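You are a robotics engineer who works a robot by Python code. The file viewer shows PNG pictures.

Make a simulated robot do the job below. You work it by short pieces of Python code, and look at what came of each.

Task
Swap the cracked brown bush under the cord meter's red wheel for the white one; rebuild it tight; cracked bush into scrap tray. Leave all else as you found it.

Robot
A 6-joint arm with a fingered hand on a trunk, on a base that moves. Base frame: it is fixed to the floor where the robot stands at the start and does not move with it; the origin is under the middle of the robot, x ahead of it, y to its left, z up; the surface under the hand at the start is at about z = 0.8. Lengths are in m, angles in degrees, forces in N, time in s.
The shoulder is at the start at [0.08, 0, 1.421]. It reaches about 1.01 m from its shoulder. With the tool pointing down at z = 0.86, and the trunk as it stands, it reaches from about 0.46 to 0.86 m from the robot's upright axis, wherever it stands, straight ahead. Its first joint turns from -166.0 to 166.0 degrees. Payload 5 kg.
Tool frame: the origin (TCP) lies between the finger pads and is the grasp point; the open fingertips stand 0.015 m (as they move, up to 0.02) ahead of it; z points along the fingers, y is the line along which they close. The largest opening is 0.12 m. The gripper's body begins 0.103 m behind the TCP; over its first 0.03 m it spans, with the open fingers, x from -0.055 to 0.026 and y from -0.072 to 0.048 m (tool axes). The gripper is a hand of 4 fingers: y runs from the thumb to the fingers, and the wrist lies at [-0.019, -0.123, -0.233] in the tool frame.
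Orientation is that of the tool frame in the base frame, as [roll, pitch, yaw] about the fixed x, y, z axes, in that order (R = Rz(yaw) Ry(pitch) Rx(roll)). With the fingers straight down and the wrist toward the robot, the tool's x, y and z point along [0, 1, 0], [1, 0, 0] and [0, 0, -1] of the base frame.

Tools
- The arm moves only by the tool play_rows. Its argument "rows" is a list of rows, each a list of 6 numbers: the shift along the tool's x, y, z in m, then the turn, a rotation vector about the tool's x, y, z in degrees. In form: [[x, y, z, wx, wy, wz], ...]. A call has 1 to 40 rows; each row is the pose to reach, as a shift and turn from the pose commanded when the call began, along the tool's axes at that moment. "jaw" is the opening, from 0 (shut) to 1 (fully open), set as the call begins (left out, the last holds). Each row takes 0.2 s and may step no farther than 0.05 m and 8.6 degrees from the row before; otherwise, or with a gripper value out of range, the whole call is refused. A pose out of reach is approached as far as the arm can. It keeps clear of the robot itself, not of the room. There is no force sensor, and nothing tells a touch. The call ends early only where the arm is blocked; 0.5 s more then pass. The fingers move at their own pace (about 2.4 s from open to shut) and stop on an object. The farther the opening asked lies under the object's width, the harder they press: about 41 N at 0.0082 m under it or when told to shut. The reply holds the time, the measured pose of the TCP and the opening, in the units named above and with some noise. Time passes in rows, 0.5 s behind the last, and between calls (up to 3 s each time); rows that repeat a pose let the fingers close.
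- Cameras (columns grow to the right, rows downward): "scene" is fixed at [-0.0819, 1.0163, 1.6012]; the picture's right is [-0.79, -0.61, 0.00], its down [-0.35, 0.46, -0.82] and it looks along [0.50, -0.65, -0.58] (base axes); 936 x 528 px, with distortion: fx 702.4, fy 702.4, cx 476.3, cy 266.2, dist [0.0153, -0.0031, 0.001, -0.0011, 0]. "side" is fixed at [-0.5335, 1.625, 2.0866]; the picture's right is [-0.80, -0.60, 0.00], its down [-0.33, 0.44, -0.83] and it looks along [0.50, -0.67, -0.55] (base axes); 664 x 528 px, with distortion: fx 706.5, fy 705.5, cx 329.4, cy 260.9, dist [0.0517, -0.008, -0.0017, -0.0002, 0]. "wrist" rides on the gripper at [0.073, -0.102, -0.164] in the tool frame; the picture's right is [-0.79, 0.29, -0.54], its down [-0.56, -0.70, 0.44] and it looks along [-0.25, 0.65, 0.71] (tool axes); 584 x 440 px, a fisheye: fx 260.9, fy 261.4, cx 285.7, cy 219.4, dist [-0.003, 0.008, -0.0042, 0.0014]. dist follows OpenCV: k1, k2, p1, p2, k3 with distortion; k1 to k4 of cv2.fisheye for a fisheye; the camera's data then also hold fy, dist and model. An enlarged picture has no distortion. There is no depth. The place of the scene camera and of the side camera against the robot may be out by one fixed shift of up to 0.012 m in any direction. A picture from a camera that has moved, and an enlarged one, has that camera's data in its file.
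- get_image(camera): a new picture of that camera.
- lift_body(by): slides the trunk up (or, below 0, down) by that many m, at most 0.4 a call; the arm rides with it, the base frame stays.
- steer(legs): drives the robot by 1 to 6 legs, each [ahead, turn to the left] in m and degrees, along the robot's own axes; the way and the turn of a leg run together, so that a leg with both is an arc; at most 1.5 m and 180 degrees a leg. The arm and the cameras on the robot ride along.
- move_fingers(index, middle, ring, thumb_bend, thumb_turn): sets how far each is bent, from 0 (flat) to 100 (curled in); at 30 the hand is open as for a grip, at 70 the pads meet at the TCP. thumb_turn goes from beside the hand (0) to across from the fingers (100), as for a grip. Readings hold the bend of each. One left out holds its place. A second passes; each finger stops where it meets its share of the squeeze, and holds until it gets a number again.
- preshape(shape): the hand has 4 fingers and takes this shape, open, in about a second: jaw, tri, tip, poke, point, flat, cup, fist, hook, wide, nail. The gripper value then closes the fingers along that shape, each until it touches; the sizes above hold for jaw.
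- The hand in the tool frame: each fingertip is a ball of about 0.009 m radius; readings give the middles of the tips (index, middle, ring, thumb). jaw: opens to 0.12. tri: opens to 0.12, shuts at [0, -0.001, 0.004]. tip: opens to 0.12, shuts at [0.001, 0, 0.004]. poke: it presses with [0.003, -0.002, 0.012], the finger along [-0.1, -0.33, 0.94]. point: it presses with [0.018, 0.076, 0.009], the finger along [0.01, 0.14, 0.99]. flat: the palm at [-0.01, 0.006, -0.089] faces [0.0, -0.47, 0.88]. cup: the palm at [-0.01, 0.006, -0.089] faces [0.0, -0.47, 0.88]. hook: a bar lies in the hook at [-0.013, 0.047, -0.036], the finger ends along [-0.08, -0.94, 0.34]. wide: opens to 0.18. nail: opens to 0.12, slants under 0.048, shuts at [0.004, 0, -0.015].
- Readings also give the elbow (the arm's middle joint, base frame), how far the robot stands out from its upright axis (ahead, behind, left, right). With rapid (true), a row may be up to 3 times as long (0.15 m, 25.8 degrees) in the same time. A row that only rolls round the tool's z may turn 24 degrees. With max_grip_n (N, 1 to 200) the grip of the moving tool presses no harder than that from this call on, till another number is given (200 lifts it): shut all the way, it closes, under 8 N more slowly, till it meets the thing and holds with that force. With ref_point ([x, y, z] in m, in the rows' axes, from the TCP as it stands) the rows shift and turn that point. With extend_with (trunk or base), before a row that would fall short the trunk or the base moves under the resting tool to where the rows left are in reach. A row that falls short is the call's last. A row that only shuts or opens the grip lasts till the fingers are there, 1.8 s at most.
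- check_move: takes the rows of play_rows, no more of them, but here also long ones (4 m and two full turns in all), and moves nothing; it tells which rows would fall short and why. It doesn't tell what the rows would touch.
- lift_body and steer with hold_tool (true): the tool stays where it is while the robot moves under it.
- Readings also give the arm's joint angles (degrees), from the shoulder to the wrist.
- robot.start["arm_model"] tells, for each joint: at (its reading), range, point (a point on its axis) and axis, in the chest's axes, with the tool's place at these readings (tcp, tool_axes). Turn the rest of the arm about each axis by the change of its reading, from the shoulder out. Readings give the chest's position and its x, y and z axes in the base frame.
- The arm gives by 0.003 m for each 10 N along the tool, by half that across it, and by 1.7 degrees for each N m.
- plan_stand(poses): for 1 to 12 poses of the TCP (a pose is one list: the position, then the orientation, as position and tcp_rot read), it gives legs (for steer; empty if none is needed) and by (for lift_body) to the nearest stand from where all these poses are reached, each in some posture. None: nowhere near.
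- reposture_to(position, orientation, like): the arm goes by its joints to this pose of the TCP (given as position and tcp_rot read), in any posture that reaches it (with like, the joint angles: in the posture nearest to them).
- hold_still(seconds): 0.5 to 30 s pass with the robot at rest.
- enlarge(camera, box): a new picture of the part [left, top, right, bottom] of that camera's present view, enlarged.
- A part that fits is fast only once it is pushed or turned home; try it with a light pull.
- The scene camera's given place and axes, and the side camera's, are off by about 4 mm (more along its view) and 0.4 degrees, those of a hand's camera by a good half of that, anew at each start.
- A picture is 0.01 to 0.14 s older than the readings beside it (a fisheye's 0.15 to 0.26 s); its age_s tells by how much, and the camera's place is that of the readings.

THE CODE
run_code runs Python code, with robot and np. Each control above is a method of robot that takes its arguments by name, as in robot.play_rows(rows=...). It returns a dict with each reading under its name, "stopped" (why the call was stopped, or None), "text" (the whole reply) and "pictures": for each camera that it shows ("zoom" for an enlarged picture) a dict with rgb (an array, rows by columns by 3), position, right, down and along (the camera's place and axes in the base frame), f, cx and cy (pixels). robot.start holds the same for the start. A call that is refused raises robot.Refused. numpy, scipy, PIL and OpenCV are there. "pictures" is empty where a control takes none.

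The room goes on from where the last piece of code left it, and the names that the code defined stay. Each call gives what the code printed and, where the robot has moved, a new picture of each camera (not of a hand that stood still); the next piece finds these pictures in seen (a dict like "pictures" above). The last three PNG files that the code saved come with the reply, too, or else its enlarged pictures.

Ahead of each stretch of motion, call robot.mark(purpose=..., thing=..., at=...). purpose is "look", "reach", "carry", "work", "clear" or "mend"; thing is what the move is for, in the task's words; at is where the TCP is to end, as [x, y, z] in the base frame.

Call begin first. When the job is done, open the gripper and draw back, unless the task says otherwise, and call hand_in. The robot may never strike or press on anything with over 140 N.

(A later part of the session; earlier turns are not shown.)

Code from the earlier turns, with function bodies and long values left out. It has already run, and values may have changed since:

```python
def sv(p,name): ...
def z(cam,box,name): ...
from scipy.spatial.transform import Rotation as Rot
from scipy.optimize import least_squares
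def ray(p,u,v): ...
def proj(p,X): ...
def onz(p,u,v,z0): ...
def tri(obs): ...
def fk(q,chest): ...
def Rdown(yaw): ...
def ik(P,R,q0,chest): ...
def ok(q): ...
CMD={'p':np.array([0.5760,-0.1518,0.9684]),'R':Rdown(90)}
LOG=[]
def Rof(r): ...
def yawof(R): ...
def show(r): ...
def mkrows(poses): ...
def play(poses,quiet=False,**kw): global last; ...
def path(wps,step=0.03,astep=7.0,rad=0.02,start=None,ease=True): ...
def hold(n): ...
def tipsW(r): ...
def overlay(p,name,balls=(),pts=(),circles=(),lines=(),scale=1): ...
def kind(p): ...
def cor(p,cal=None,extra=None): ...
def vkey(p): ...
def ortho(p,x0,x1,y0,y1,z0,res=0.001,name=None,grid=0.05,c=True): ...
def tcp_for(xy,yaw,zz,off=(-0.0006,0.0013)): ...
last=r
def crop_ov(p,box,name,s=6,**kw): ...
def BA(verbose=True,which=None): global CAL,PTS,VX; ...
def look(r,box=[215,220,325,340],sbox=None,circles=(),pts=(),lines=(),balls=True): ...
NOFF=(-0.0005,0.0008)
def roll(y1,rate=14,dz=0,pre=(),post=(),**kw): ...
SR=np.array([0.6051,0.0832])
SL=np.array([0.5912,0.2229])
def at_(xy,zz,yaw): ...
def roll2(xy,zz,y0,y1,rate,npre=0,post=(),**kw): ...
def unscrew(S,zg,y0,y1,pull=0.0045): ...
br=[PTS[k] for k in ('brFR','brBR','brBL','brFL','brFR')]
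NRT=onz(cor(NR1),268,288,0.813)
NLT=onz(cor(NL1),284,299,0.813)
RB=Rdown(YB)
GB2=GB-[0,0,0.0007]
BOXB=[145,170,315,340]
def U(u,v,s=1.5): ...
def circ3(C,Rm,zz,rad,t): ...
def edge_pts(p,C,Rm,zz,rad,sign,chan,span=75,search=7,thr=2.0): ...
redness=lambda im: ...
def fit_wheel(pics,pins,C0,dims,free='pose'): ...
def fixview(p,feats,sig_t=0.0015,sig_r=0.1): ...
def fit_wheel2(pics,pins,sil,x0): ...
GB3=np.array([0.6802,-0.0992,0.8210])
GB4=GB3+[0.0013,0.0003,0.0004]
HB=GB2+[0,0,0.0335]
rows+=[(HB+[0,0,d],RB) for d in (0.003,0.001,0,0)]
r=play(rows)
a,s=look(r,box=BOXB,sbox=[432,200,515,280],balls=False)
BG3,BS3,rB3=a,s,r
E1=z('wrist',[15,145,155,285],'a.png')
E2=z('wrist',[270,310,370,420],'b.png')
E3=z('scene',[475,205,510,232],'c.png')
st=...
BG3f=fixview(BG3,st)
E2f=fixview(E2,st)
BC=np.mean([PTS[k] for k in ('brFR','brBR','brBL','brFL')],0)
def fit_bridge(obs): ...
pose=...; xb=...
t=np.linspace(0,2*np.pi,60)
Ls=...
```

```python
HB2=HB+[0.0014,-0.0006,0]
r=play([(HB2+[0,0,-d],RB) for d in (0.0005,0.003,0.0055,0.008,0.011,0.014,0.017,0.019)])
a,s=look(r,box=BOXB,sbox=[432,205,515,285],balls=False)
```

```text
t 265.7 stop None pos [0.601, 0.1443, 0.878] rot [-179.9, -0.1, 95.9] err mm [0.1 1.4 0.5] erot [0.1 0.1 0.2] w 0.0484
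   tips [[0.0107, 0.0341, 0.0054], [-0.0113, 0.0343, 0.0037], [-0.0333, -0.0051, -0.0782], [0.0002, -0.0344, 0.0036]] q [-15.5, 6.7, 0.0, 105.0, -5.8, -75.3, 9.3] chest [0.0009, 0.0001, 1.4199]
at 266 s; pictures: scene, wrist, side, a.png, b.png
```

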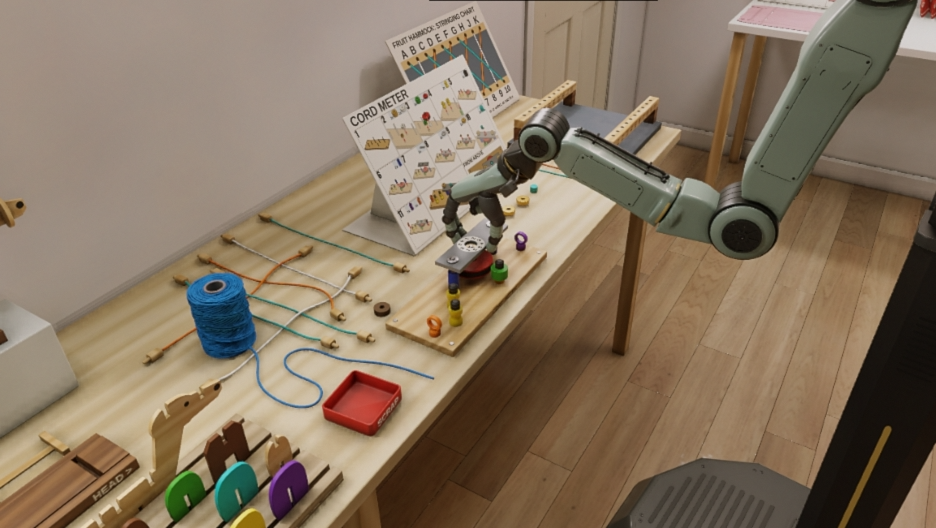

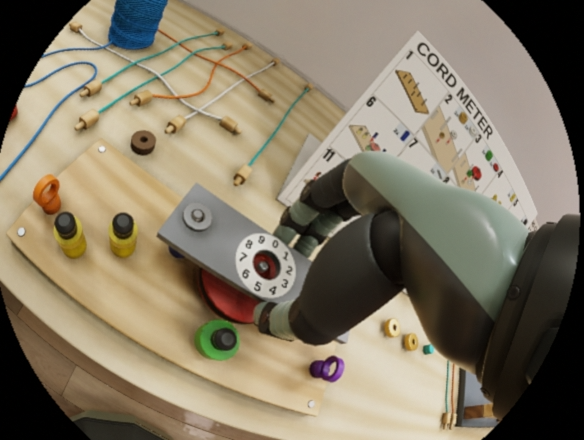

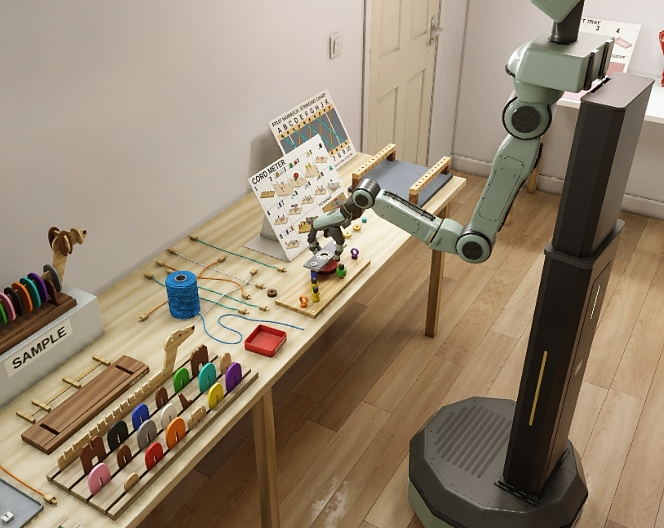

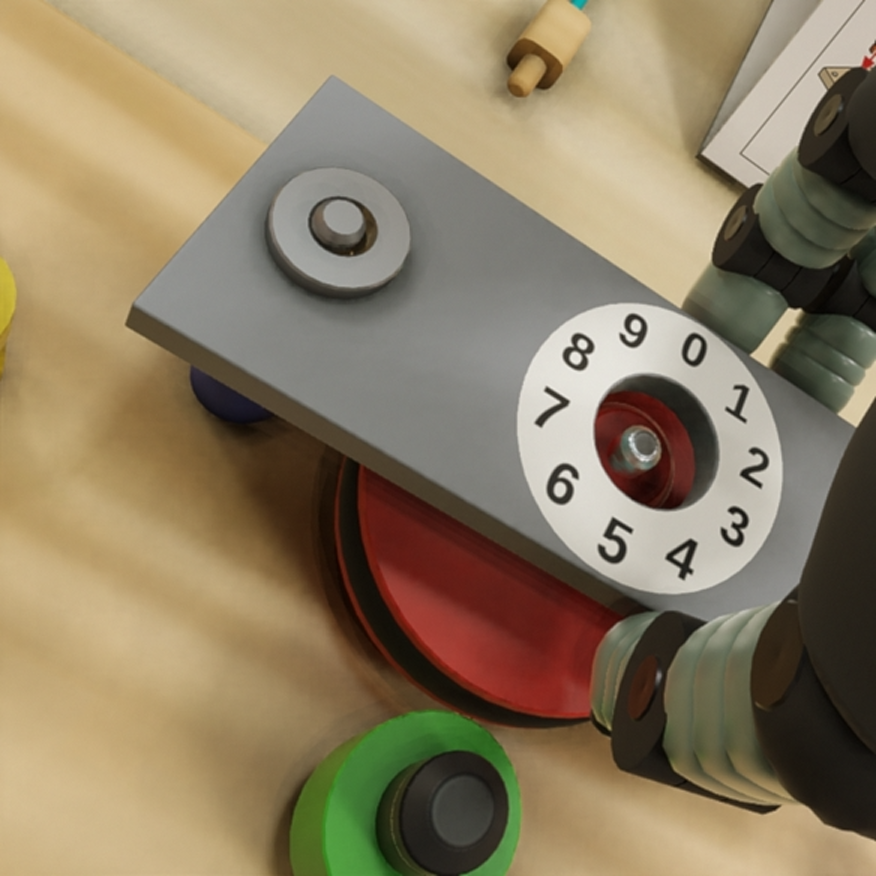

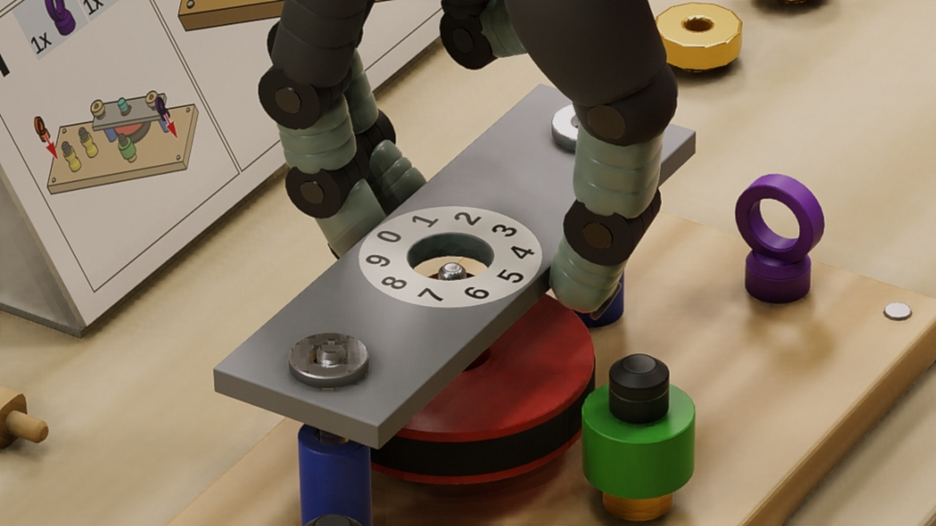

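```python
GB5=np.array([HB2[0]-0.0003,HB2[1],0.8612])
r=play([(GB5+[0,0,d],RB) for d in (0.012,0.007,0.003,0.0008,0)])
robot.mark(purpose='clear',thing='grey bridge',at=list(GB5+[0,0,0.06]))
r=play(hold(1),jaw=0.51)
B4=z('scene',[432,220,515,295],'a.png')
overlay(cor(B4),'a.png',lines=[br,[b-[0,0,0.008] for b in br]],scale=1.5)
N1=z('scene',[495,178,545,222],'b.png')
N2=z('wrist',[380,305,445,365],'c.png')
```

```text
t 267.1 stop None pos [0.5992, 0.1439, 0.8633] rot [-180.0, -0.1, 95.9] err mm [-1.4  1.   2.1] erot [0.1 0.  0.2] w 0.0485
   tips [[0.0111, 0.0331, 0.0054], [-0.011, 0.0337, 0.005], [-0.0333, -0.0051, -0.0782], [0.0002, -0.0344, 0.0036]] q [-15.4, 6.1, 0.0, 103.1, -5.8, -72.7, 9.5] chest [0.0004, 0.0, 1.42]
t 268.7 stop None pos [0.6004, 0.1433, 0.8612] rot [-179.9, -0.1, 95.9] err mm [-0.2  0.4  0. ] erot [0.1 0.1 0.2] w 0.062
   tips [[0.0109, 0.04, 0.0045], [-0.0102, 0.0395, 0.005], [-0.0334, -0.0081, -0.0669], [-0.0004, -0.0417, 0.0042]] q [-15.4, 6.1, 0.0, 102.9, -5.8, -72.6, 9.6] chest [0.0007, 0.0, 1.4199]
at 269 s; pictures: scene, wrist, side, a.png, b.png, c.png
```

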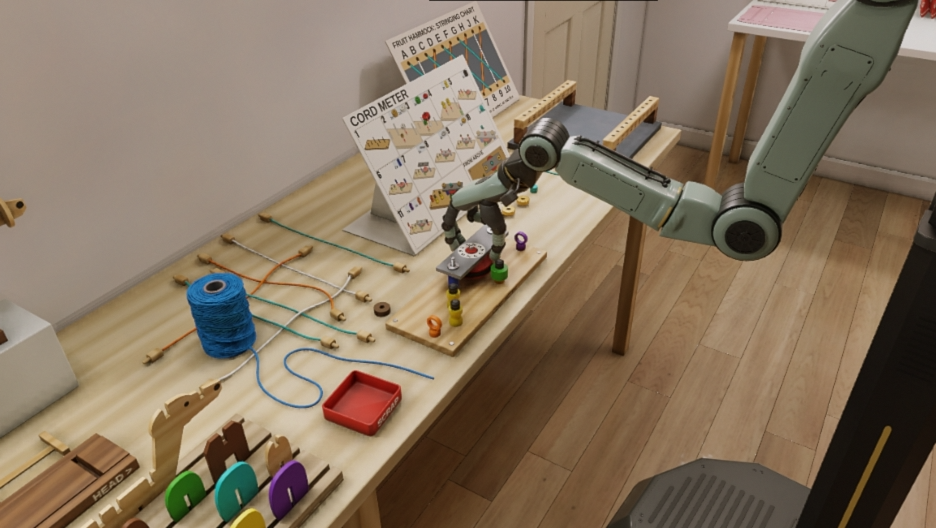

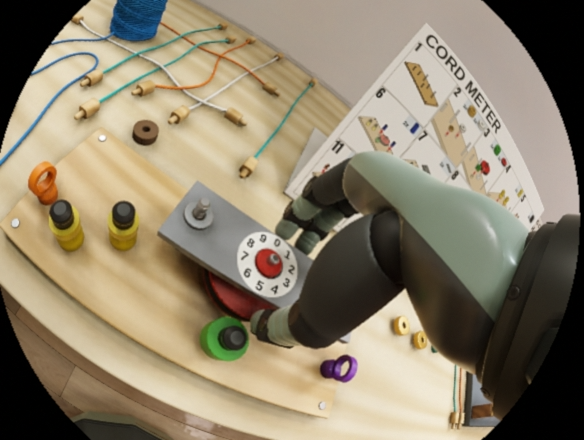

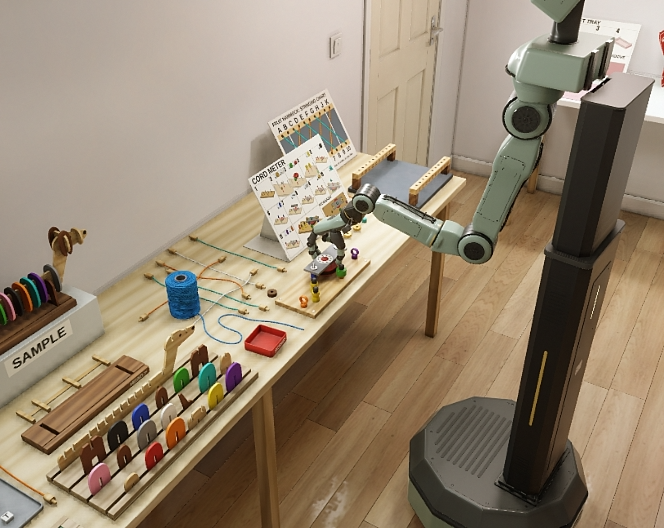

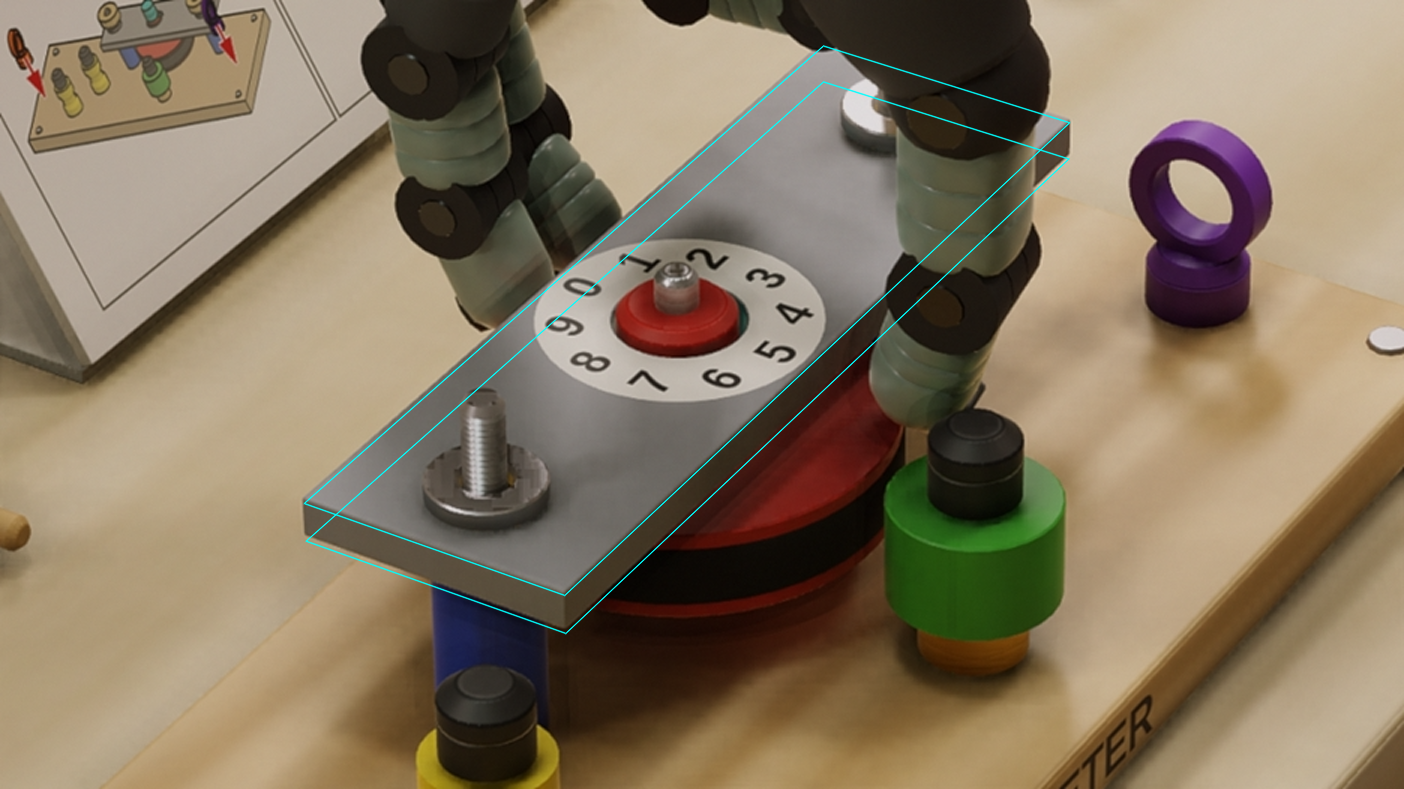

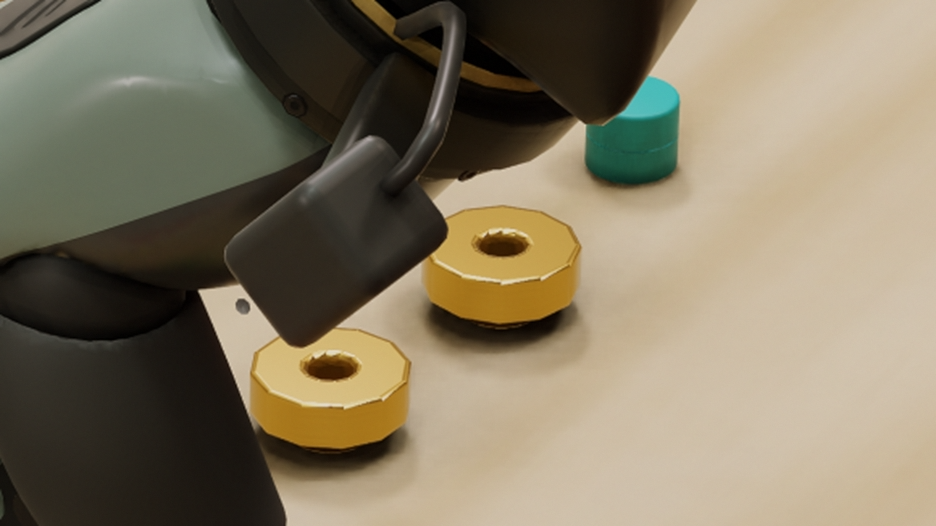

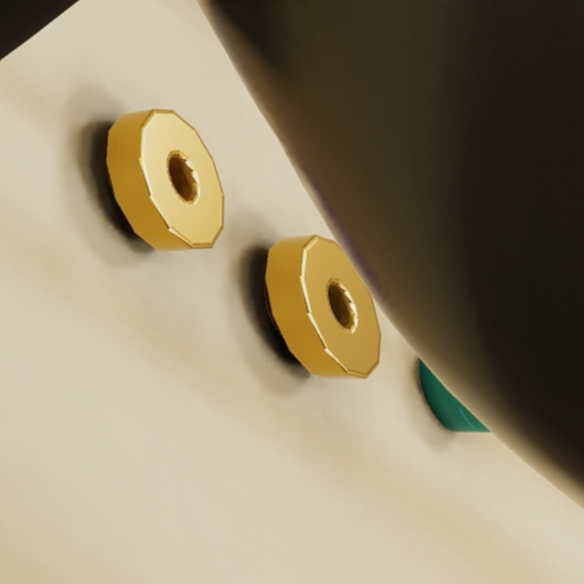

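```python
XL,e=tri([(cor(N1),331,366),(cor(N2),183,177)]);XR,e2=tri([(cor(N1),502,243),(cor(N2),343,304)]);print(XL,e,XR,e2,NLT,NRT)
NLp=(XL[:2]+NLT[:2])/2;NRp=(XR[:2]+NRT[:2])/2
YN=128;RN=Rdown(YN)
GN=tcp_for(NLp,YN,0.8148,NOFF)
robot.mark(purpose='reach',thing='left thumb nut',at=list(GN))
p0=CMD['p'].copy()
rows=[(p0+[0,0,0.008],RB),(p0+[0,0,0.026],RB),(p0+[0.001,0,0.048],RB)]
r=play(rows[:]+path([(p0+[0.004,-0.005,0.062],Rdown(97)),([0.66,0.01,0.915],Rdown(112)),(GN+[0,0,0.06],RN),(GN+[0,0,0.03],RN)],step=0.03,rad=0.03,start=rows[-1],ease=False)[:3],quiet=True) if False else None
rows+=path([(p0+[0.004,-0.005,0.062],Rdown(97)),([0.66,0.01,0.915],Rdown(112)),(GN+[0,0,0.06],RN),(GN+[0,0,0.03],RN)],step=0.03,rad=0.03,start=rows[-1],ease=False)
rows+=[(GN+[0,0,d],RN) for d in (0.019,0.010,0.004,0.001,0)]
r=play(rows[:3],quiet=True)
r=play(rows[3:],jaw=0.34)
BOXN=[245,235,325,315]
a,s=look(r,box=BOXN,balls=False,circles=[([*NLp,0.813],0.015)])
```

```text
[ 0.68   -0.0805  0.8129] [0.0007 0.0007] [ 0.6713 -0.1218  0.823 ] [0.0006 0.0006] [ 0.6804 -0.0789  0.813 ] [ 0.6796 -0.1341  0.813 ]
t 273.2 stop None pos [0.6784, -0.0771, 0.8143] rot [179.9, 0.2, 127.7] err mm [-0.9  2.7 -0.5] erot [-0.1 -0.2 -0.3] w 0.0414
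   tips [[0.0116, 0.0294, 0.0042], [-0.0123, 0.0306, 0.0054], [-0.0329, -0.0082, -0.065], [0.0, -0.0302, 0.0031]] q [18.1, 23.6, 0.0, 70.4, 31.3, -73.5, -59.4] chest [0.0006, -0.0001, 1.4199]
at 273 s; pictures: scene, wrist, side, a.png, b.png
```

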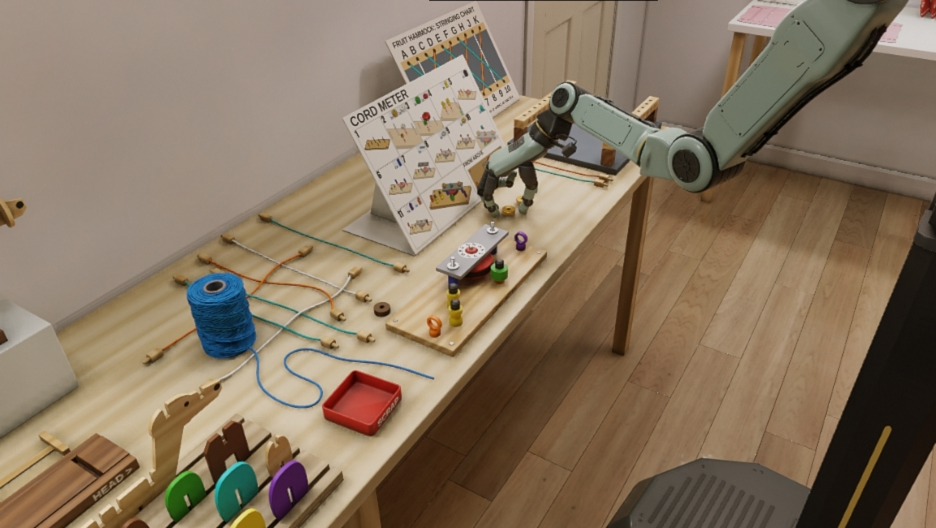

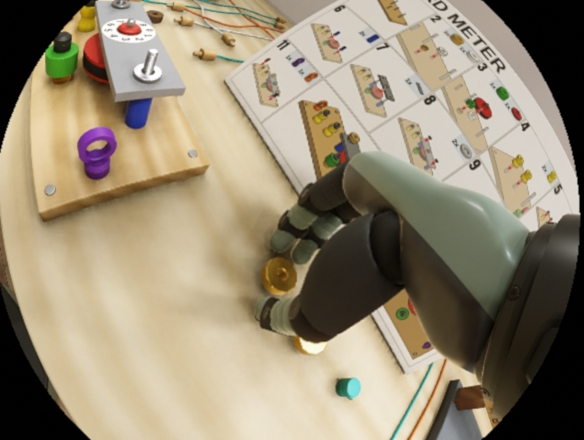

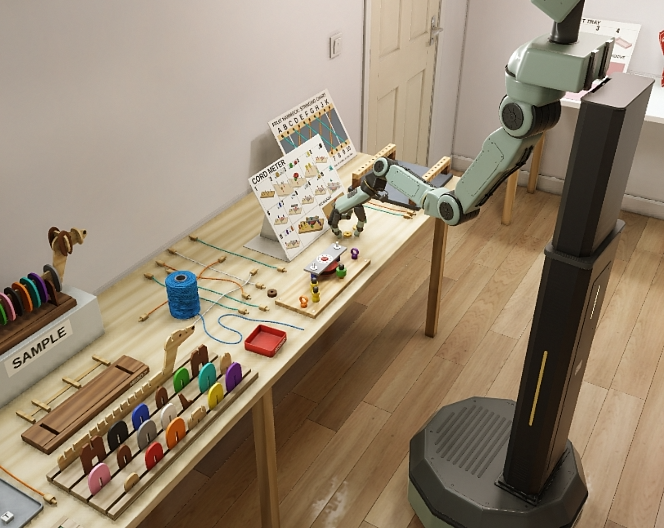

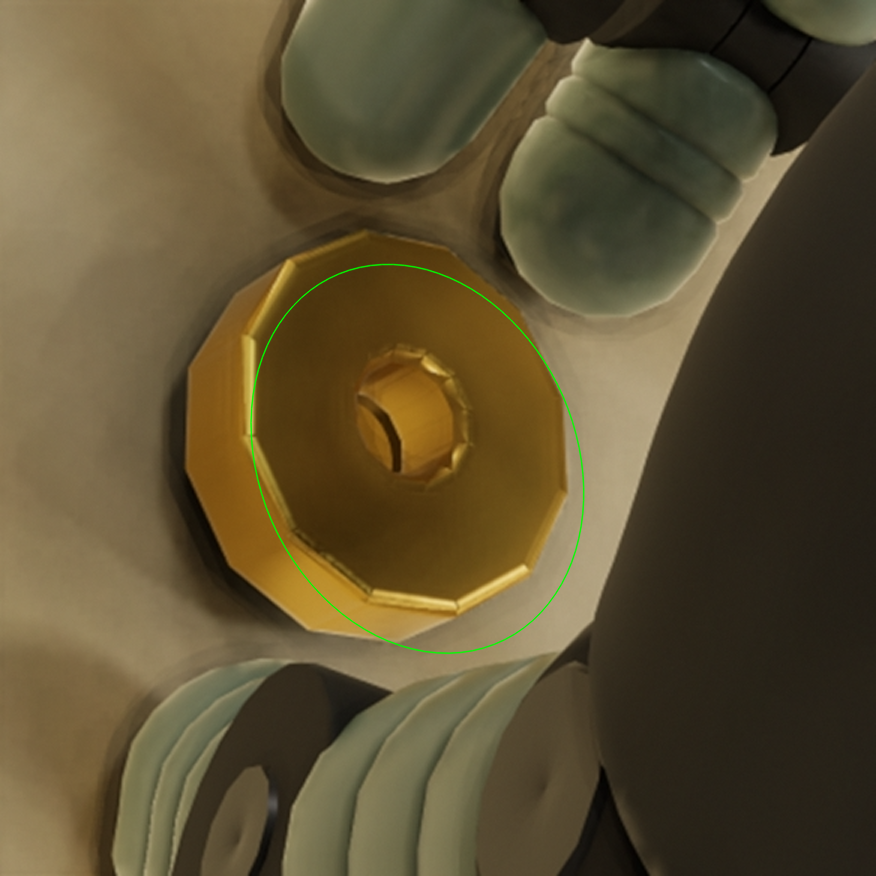

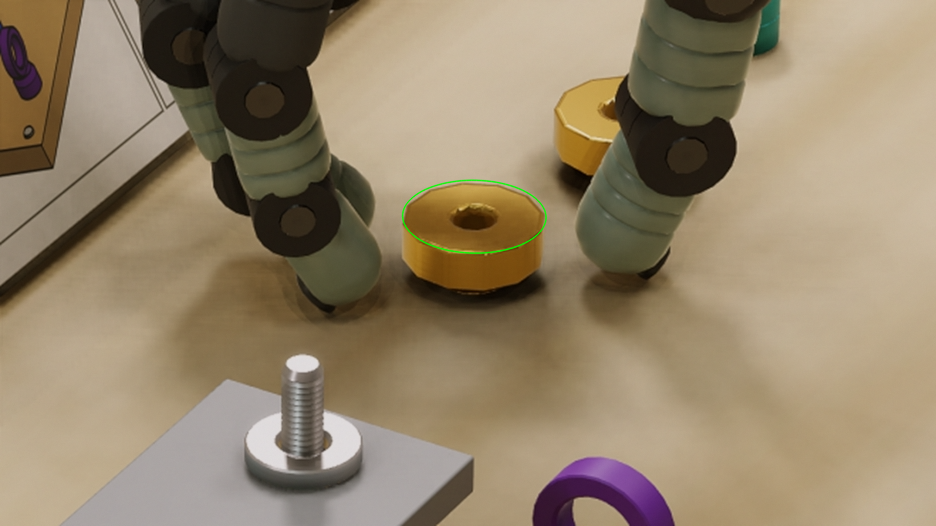

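```python
NRp=NRT[:2].copy()
r=play([(GN+[0,0.0004,0],RN)]*4,jaw=0.168)
robot.mark(purpose='carry',thing='left thumb nut onto the left stud',at=[*SL,0.887])
p0=CMD['p'].copy();HN=np.array([*SL,0.9035])
rows=[(p0+[0,0,0.004],RN)]
rows+=path([(p0+[0,0,0.06],Rdown(135)),([0.665,0.04,0.925],Rdown(168)),(HN+[0.006,-0.012,0.026],Rdown(219)),(HN+[0,0,0.010],Rdown(224))],step=0.028,astep=7.5,rad=0.03,start=rows[-1])
rows+=[(HN+[0,0,d],Rdown(224)) for d in (0.005,0.002,0,0,0)]
r=play(rows)
a,s=look(r,box=BOXN,balls=False,circles=[([*SL,0.884],0.0025)])
NG1,NS1,rN1=a,s,r
ND1=z('wrist',[75,215,255,400],'c.png')
```

```text
t 275.1 stop None pos [0.6782, -0.0767, 0.8141] rot [179.9, 0.2, 127.7] err mm [-1.1  2.7 -0.7] erot [-0.1 -0.2 -0.3] w 0.0221
   tips [[0.011, 0.02, 0.0043], [-0.0125, 0.0191, 0.0043], [-0.0337, -0.0071, -0.0757], [-0.0002, -0.02, 0.0034]] q [18.1, 23.6, 0.0, 70.4, 31.2, -73.5, -59.4] chest [0.0007, 0.0, 1.4199]
t 278.6 stop None pos [0.6061, 0.1927, 0.9299] rot [-179.9, -0.2, -145.8] err mm [ 14.9 -30.2  26.4] erot [-0.2  0.1 -9.8] w 0.0217
   tips [[0.011, 0.02, 0.0043], [-0.0105, 0.0197, 0.0051], [-0.033, -0.0047, -0.078], [-0.0008, -0.0209, 0.0028]] q [-9.6, 37.7, 0.0, 65.6, 37.1, -115.3, -101.8] chest [0.0009, -0.0003, 1.4199]
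at 279 s; pictures: scene, wrist, side, a.png, b.png, c.png
```

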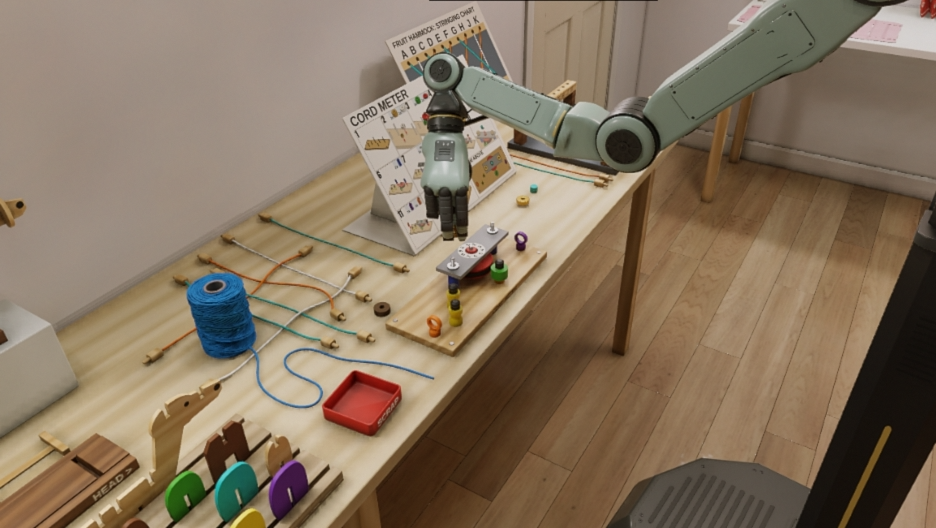

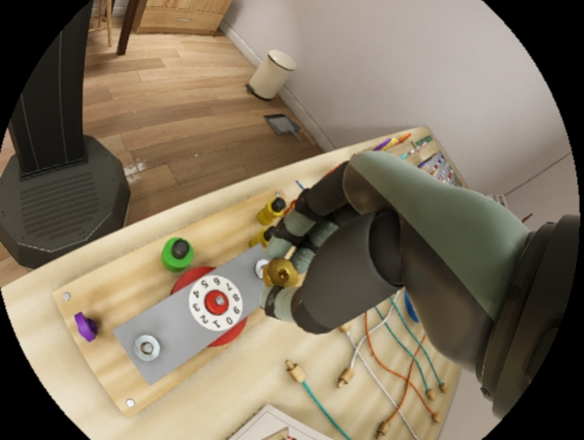

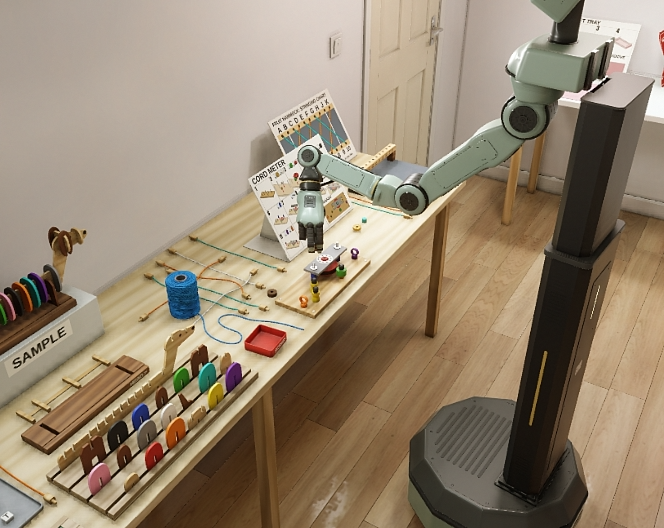

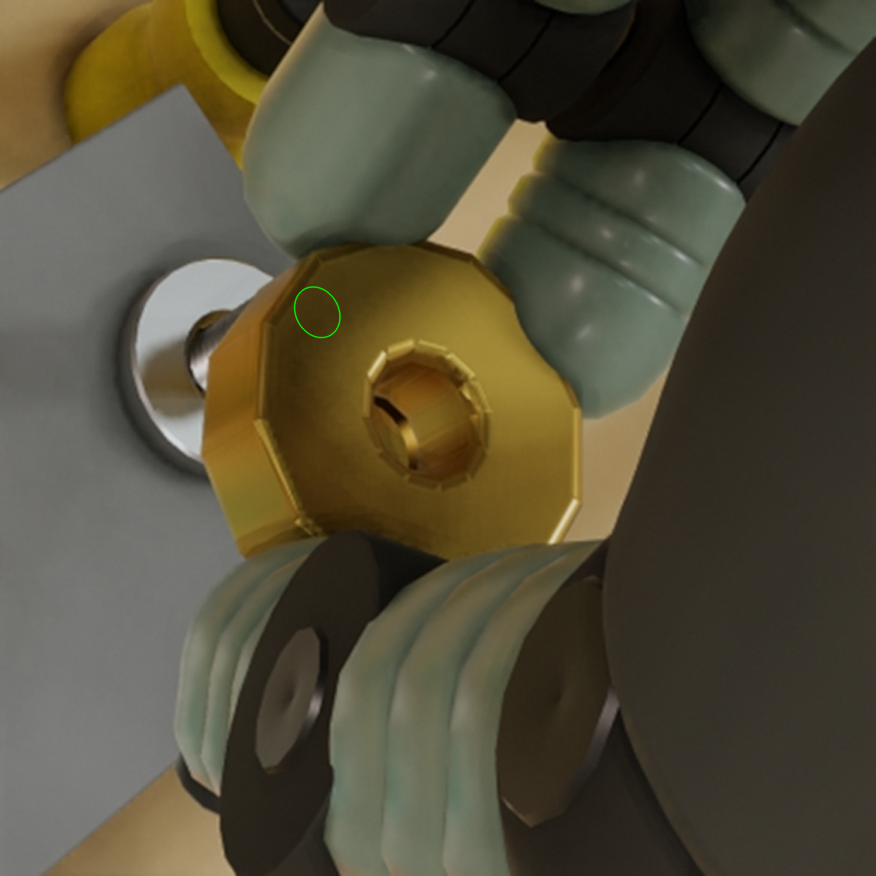

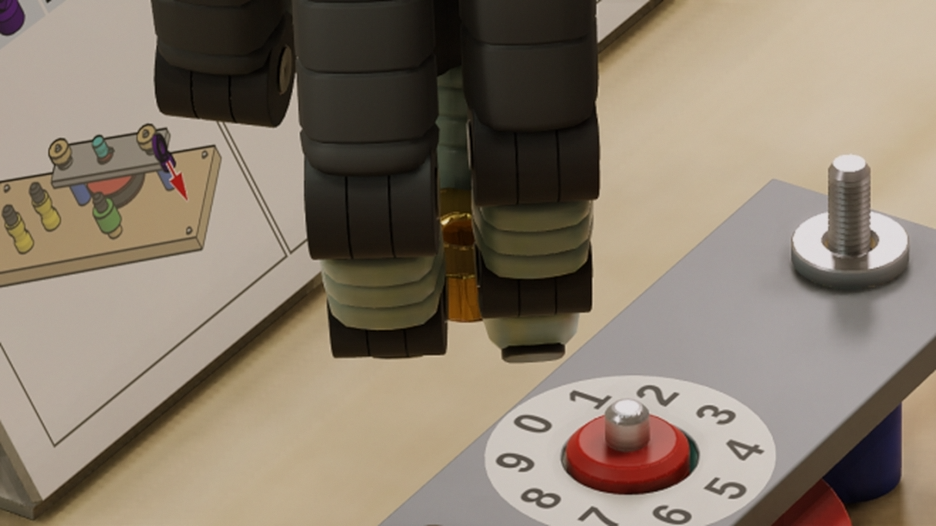

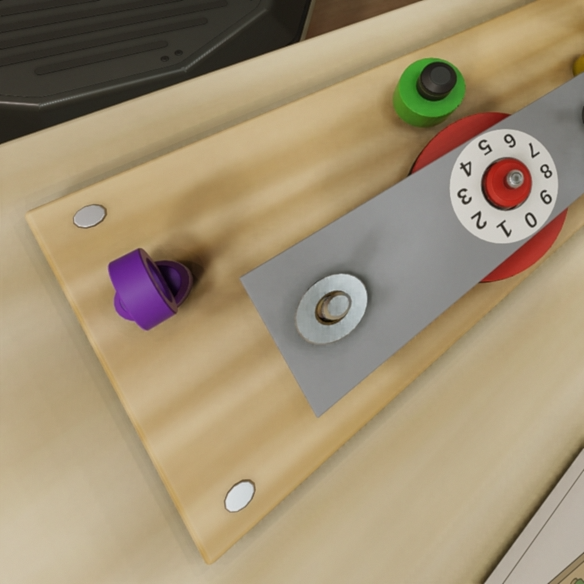

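```python
print(r['text'])
for i,(p,R) in enumerate(rows): print(i,p,round(yawof(R)%360,1))
print(robot.check_move(rows=[[0,0,0,0,0,0]])['text'])
```

```text
clock: 278.6
position: [0.6061, 0.1927, 0.9299]
tcp_rot: [-179.9, -0.2, -145.8]
gripper_width: 0.0217
shape: tri
bend: [63.0, 63.0, 100.0, 63.0, 100.0]
fingertips: [[0.011, 0.02, 0.0043], [-0.0105, 0.0197, 0.0051], [-0.033, -0.0047, -0.078], [-0.0008, -0.0209, 0.0028]]
joint angles: [-9.6, 37.7, 0.0, 65.6, 37.1, -115.3, -101.8]
elbow: [0.3577, 0.0459, 1.1216]
out of reach, approached as far as the arm can: row 15 (row 15: joint 5 at its end (1 is at the shoulder); short by 0.01 m and 4.0 degrees)
joints allow a turn about the tool's z of: [190.0, 0.0]
trunk travel left (down, up): [-0.7, 0.14]
robot x, y, heading: [0.0006, -0.0018, -0.3]
stands out: [0.749, 0.296, 0.338, 0.338]
chest position: [0.0009, -0.0003, 1.4199]
chest axes: [[1.0, 0.0, -0.0001], [0.0, 1.0, 0.0002], [0.0001, -0.0002, 1.0]]
0 [ 0.6793 -0.0794  0.8188] 128.0
1 [ 0.6793 -0.0794  0.8339] 129.9
2 [ 0.679  -0.0774  0.8607] 133.4
3 [ 0.6773 -0.0626  0.8805] 139.3
4 [ 0.6744 -0.0388  0.8919] 146.2
5 [ 0.6714 -0.0137  0.9024] 153.1
6 [0.6684 0.0113 0.913 ] 160.1
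7 [0.664  0.0365 0.9214] 167.0
8 [0.6567 0.0605 0.9254] 174.1
9 [0.647  0.0853 0.9262] 181.5
10 [0.6375 0.1092 0.9268] 188.7
11 [0.6277 0.134  0.9275] 196.0
12 [0.6182 0.1579 0.9281] 203.2
13 [0.6084 0.1827 0.9288] 210.6
14 [0.6003 0.2027 0.9278] 217.7
15 [0.5939 0.2175 0.9207] 221.8
16 [0.5912 0.2229 0.9135] 224.0
17 [0.5912 0.2229 0.9085] 224.0
18 [0.5912 0.2229 0.9055] 224.0
19 [0.5912 0.2229 0.9035] 224.0
20 [0.5912 0.2229 0.9035] 224.0
21 [0.5912 0.2229 0.9035] 224.0
every row is in reach
fingertips at the last pose, as now bent (base frame): [[0.585, 0.204, 0.922], [0.604, 0.216, 0.922], [0.635, 0.208, 1.005], [0.618, 0.177, 0.924]]
at 279 s; pictures: scene, wrist, side
```

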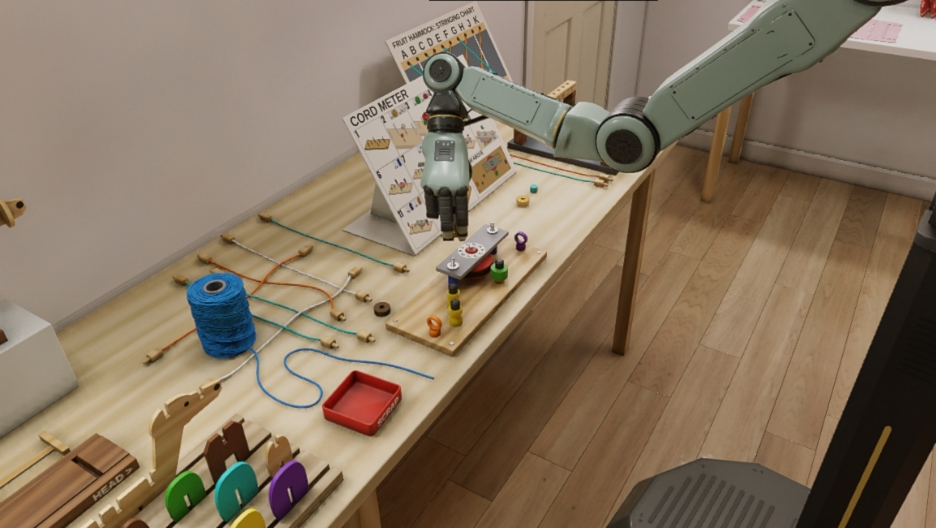

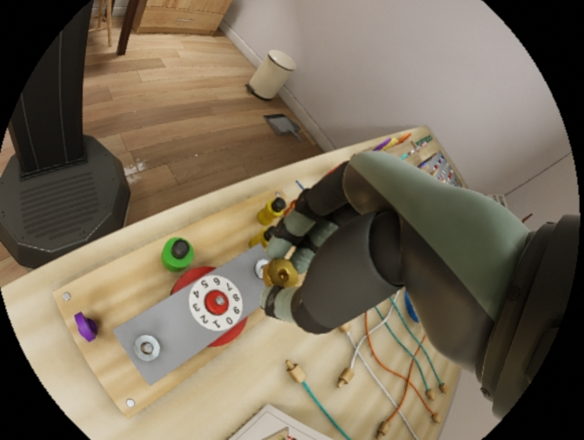

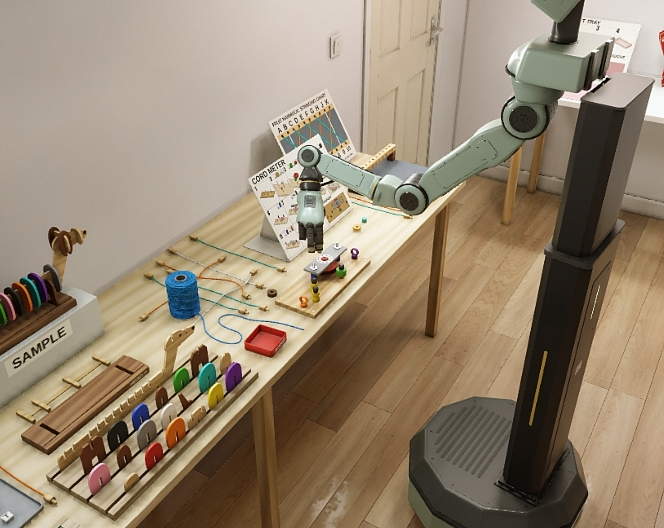

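```python
import re,ast
def tips_at(row):
    tx=robot.check_move(rows=[row])['text'];m=re.search(r'base frame\): (\[\[.*?\]\])',tx)
    return None if m is None else np.array(ast.literal_eval(m.group(1)))
def recover(p_guess,R_guess):
    rng=np.random.default_rng(0);D=[]
    for k in range(24):
        row=list(map(float,np.r_[rng.uniform(-0.25,0.25,3),rng.uniform(-100,100,3)]));tp=tips_at(row)
        if tp is not None: D.append((np.array(row),tp))
    def f(x):
        R=Rot.from_rotvec(x[3:6]).as_matrix()@R_guess;p=p_guess+x[:3];tl=x[6:].reshape(4,3)
        return np.concatenate([(p+(row[:3]+Rot.from_rotvec(np.radians(row[3:])).apply(tl))@R.T-tp).ravel() for row,tp in D])
    s_=least_squares(f,np.r_[np.zeros(6),np.ravel(last['fingertips'])])
    R=Rot.from_rotvec(s_.x[3:6]).as_matrix()@R_guess
    print(len(D),'rms',np.sqrt(np.mean(s_.fun**2)),p_guess+s_.x[:3],Rot.from_matrix(R).as_euler('xyz',degrees=True),s_.x[6:].reshape(4,3))
    return p_guess+s_.x[:3],R
pc,Rc=recover(np.array(r['position']),Rof(r))
```

```text
24 rms 0.0002856418541164766 [0.6054 0.1938 0.9267] [ 179.9964    0.1096 -145.9876] [[ 0.011   0.0201  0.005 ]
 [-0.0109  0.019   0.0049]
 [-0.033  -0.0051 -0.078 ]
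 [-0.001  -0.021   0.003 ]]
at 279 s; pictures: scene, wrist, side
```

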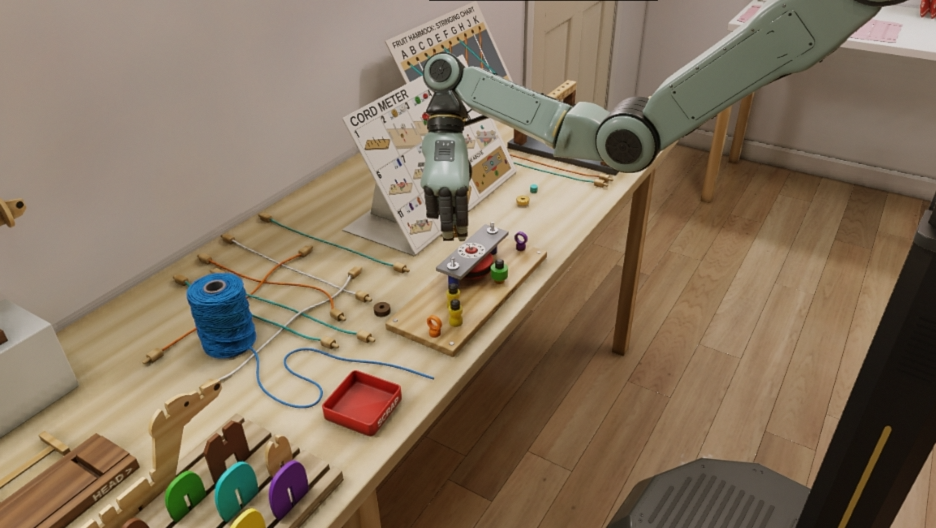

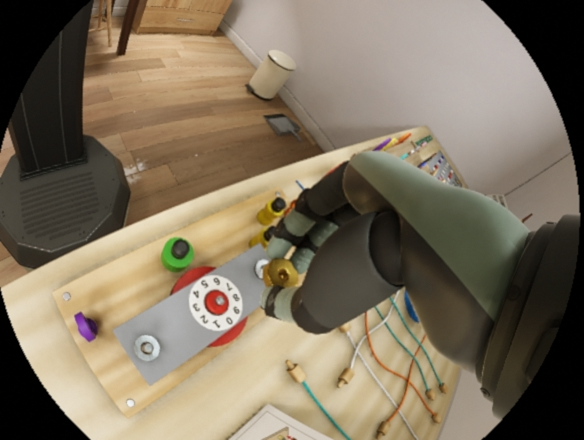

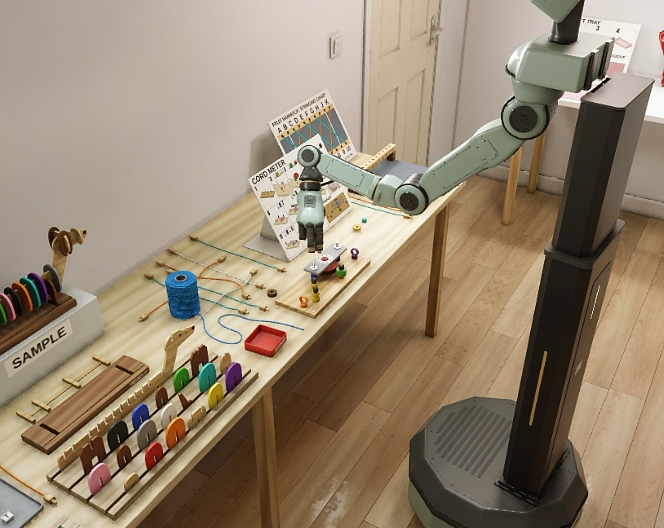

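```python
CMD['p']=pc.copy();CMD['R']=Rc
def play(poses,quiet=False,**kw):
    global last
    rw=mkrows(poses)
    ck=robot.check_move(rows=rw)['text']
    if not ck.startswith('every row is in reach'): raise RuntimeError(ck)
    r=robot.play_rows(rows=rw,**kw)
    CMD['p']=np.array(poses[-1][0],float);CMD['R']=poses[-1][1]
    LOG.append((r,CMD['p'].copy(),CMD['R'].copy())); last=r
    if not quiet or r['stopped']: show(r)
    if r['stopped'] or 'out of reach' in r['text']: print(r['text']); raise RuntimeError('ended early')
    return r
R214=Rdown(214)
rows=[([0.600,0.205,0.9225],R214),([0.594,0.218,0.916],R214),(HN+[0,0,0.007],R214),(HN+[0,0,0.003],R214),(HN+[0,0,0.001],R214),(HN,R214),(HN,R214)]
r=play(rows)
a,s=look(r,box=BOXN,balls=False,circles=[([*SL,0.884],0.0025)])
NG1,NS1,rN1=a,s,r
ND1=z('wrist',[75,215,255,400],'c.png')
```

```text
t 280.5 stop None pos [0.5928, 0.2224, 0.9042] rot [180.0, -0.1, -145.9] err mm [ 1.6 -0.5  0.7] erot [-0.1  0.1  0.1] w 0.0226
   tips [[0.0124, 0.0195, 0.004], [-0.0121, 0.0198, 0.0041], [-0.0328, -0.0053, -0.0776], [0.0003, -0.0195, 0.0025]] q [-12.4, 35.8, 0.0, 64.9, 36.9, -111.5, -101.0] chest [0.0008, 0.0001, 1.4199]
at 280 s; pictures: scene, wrist, side, a.png, b.png, c.png
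```

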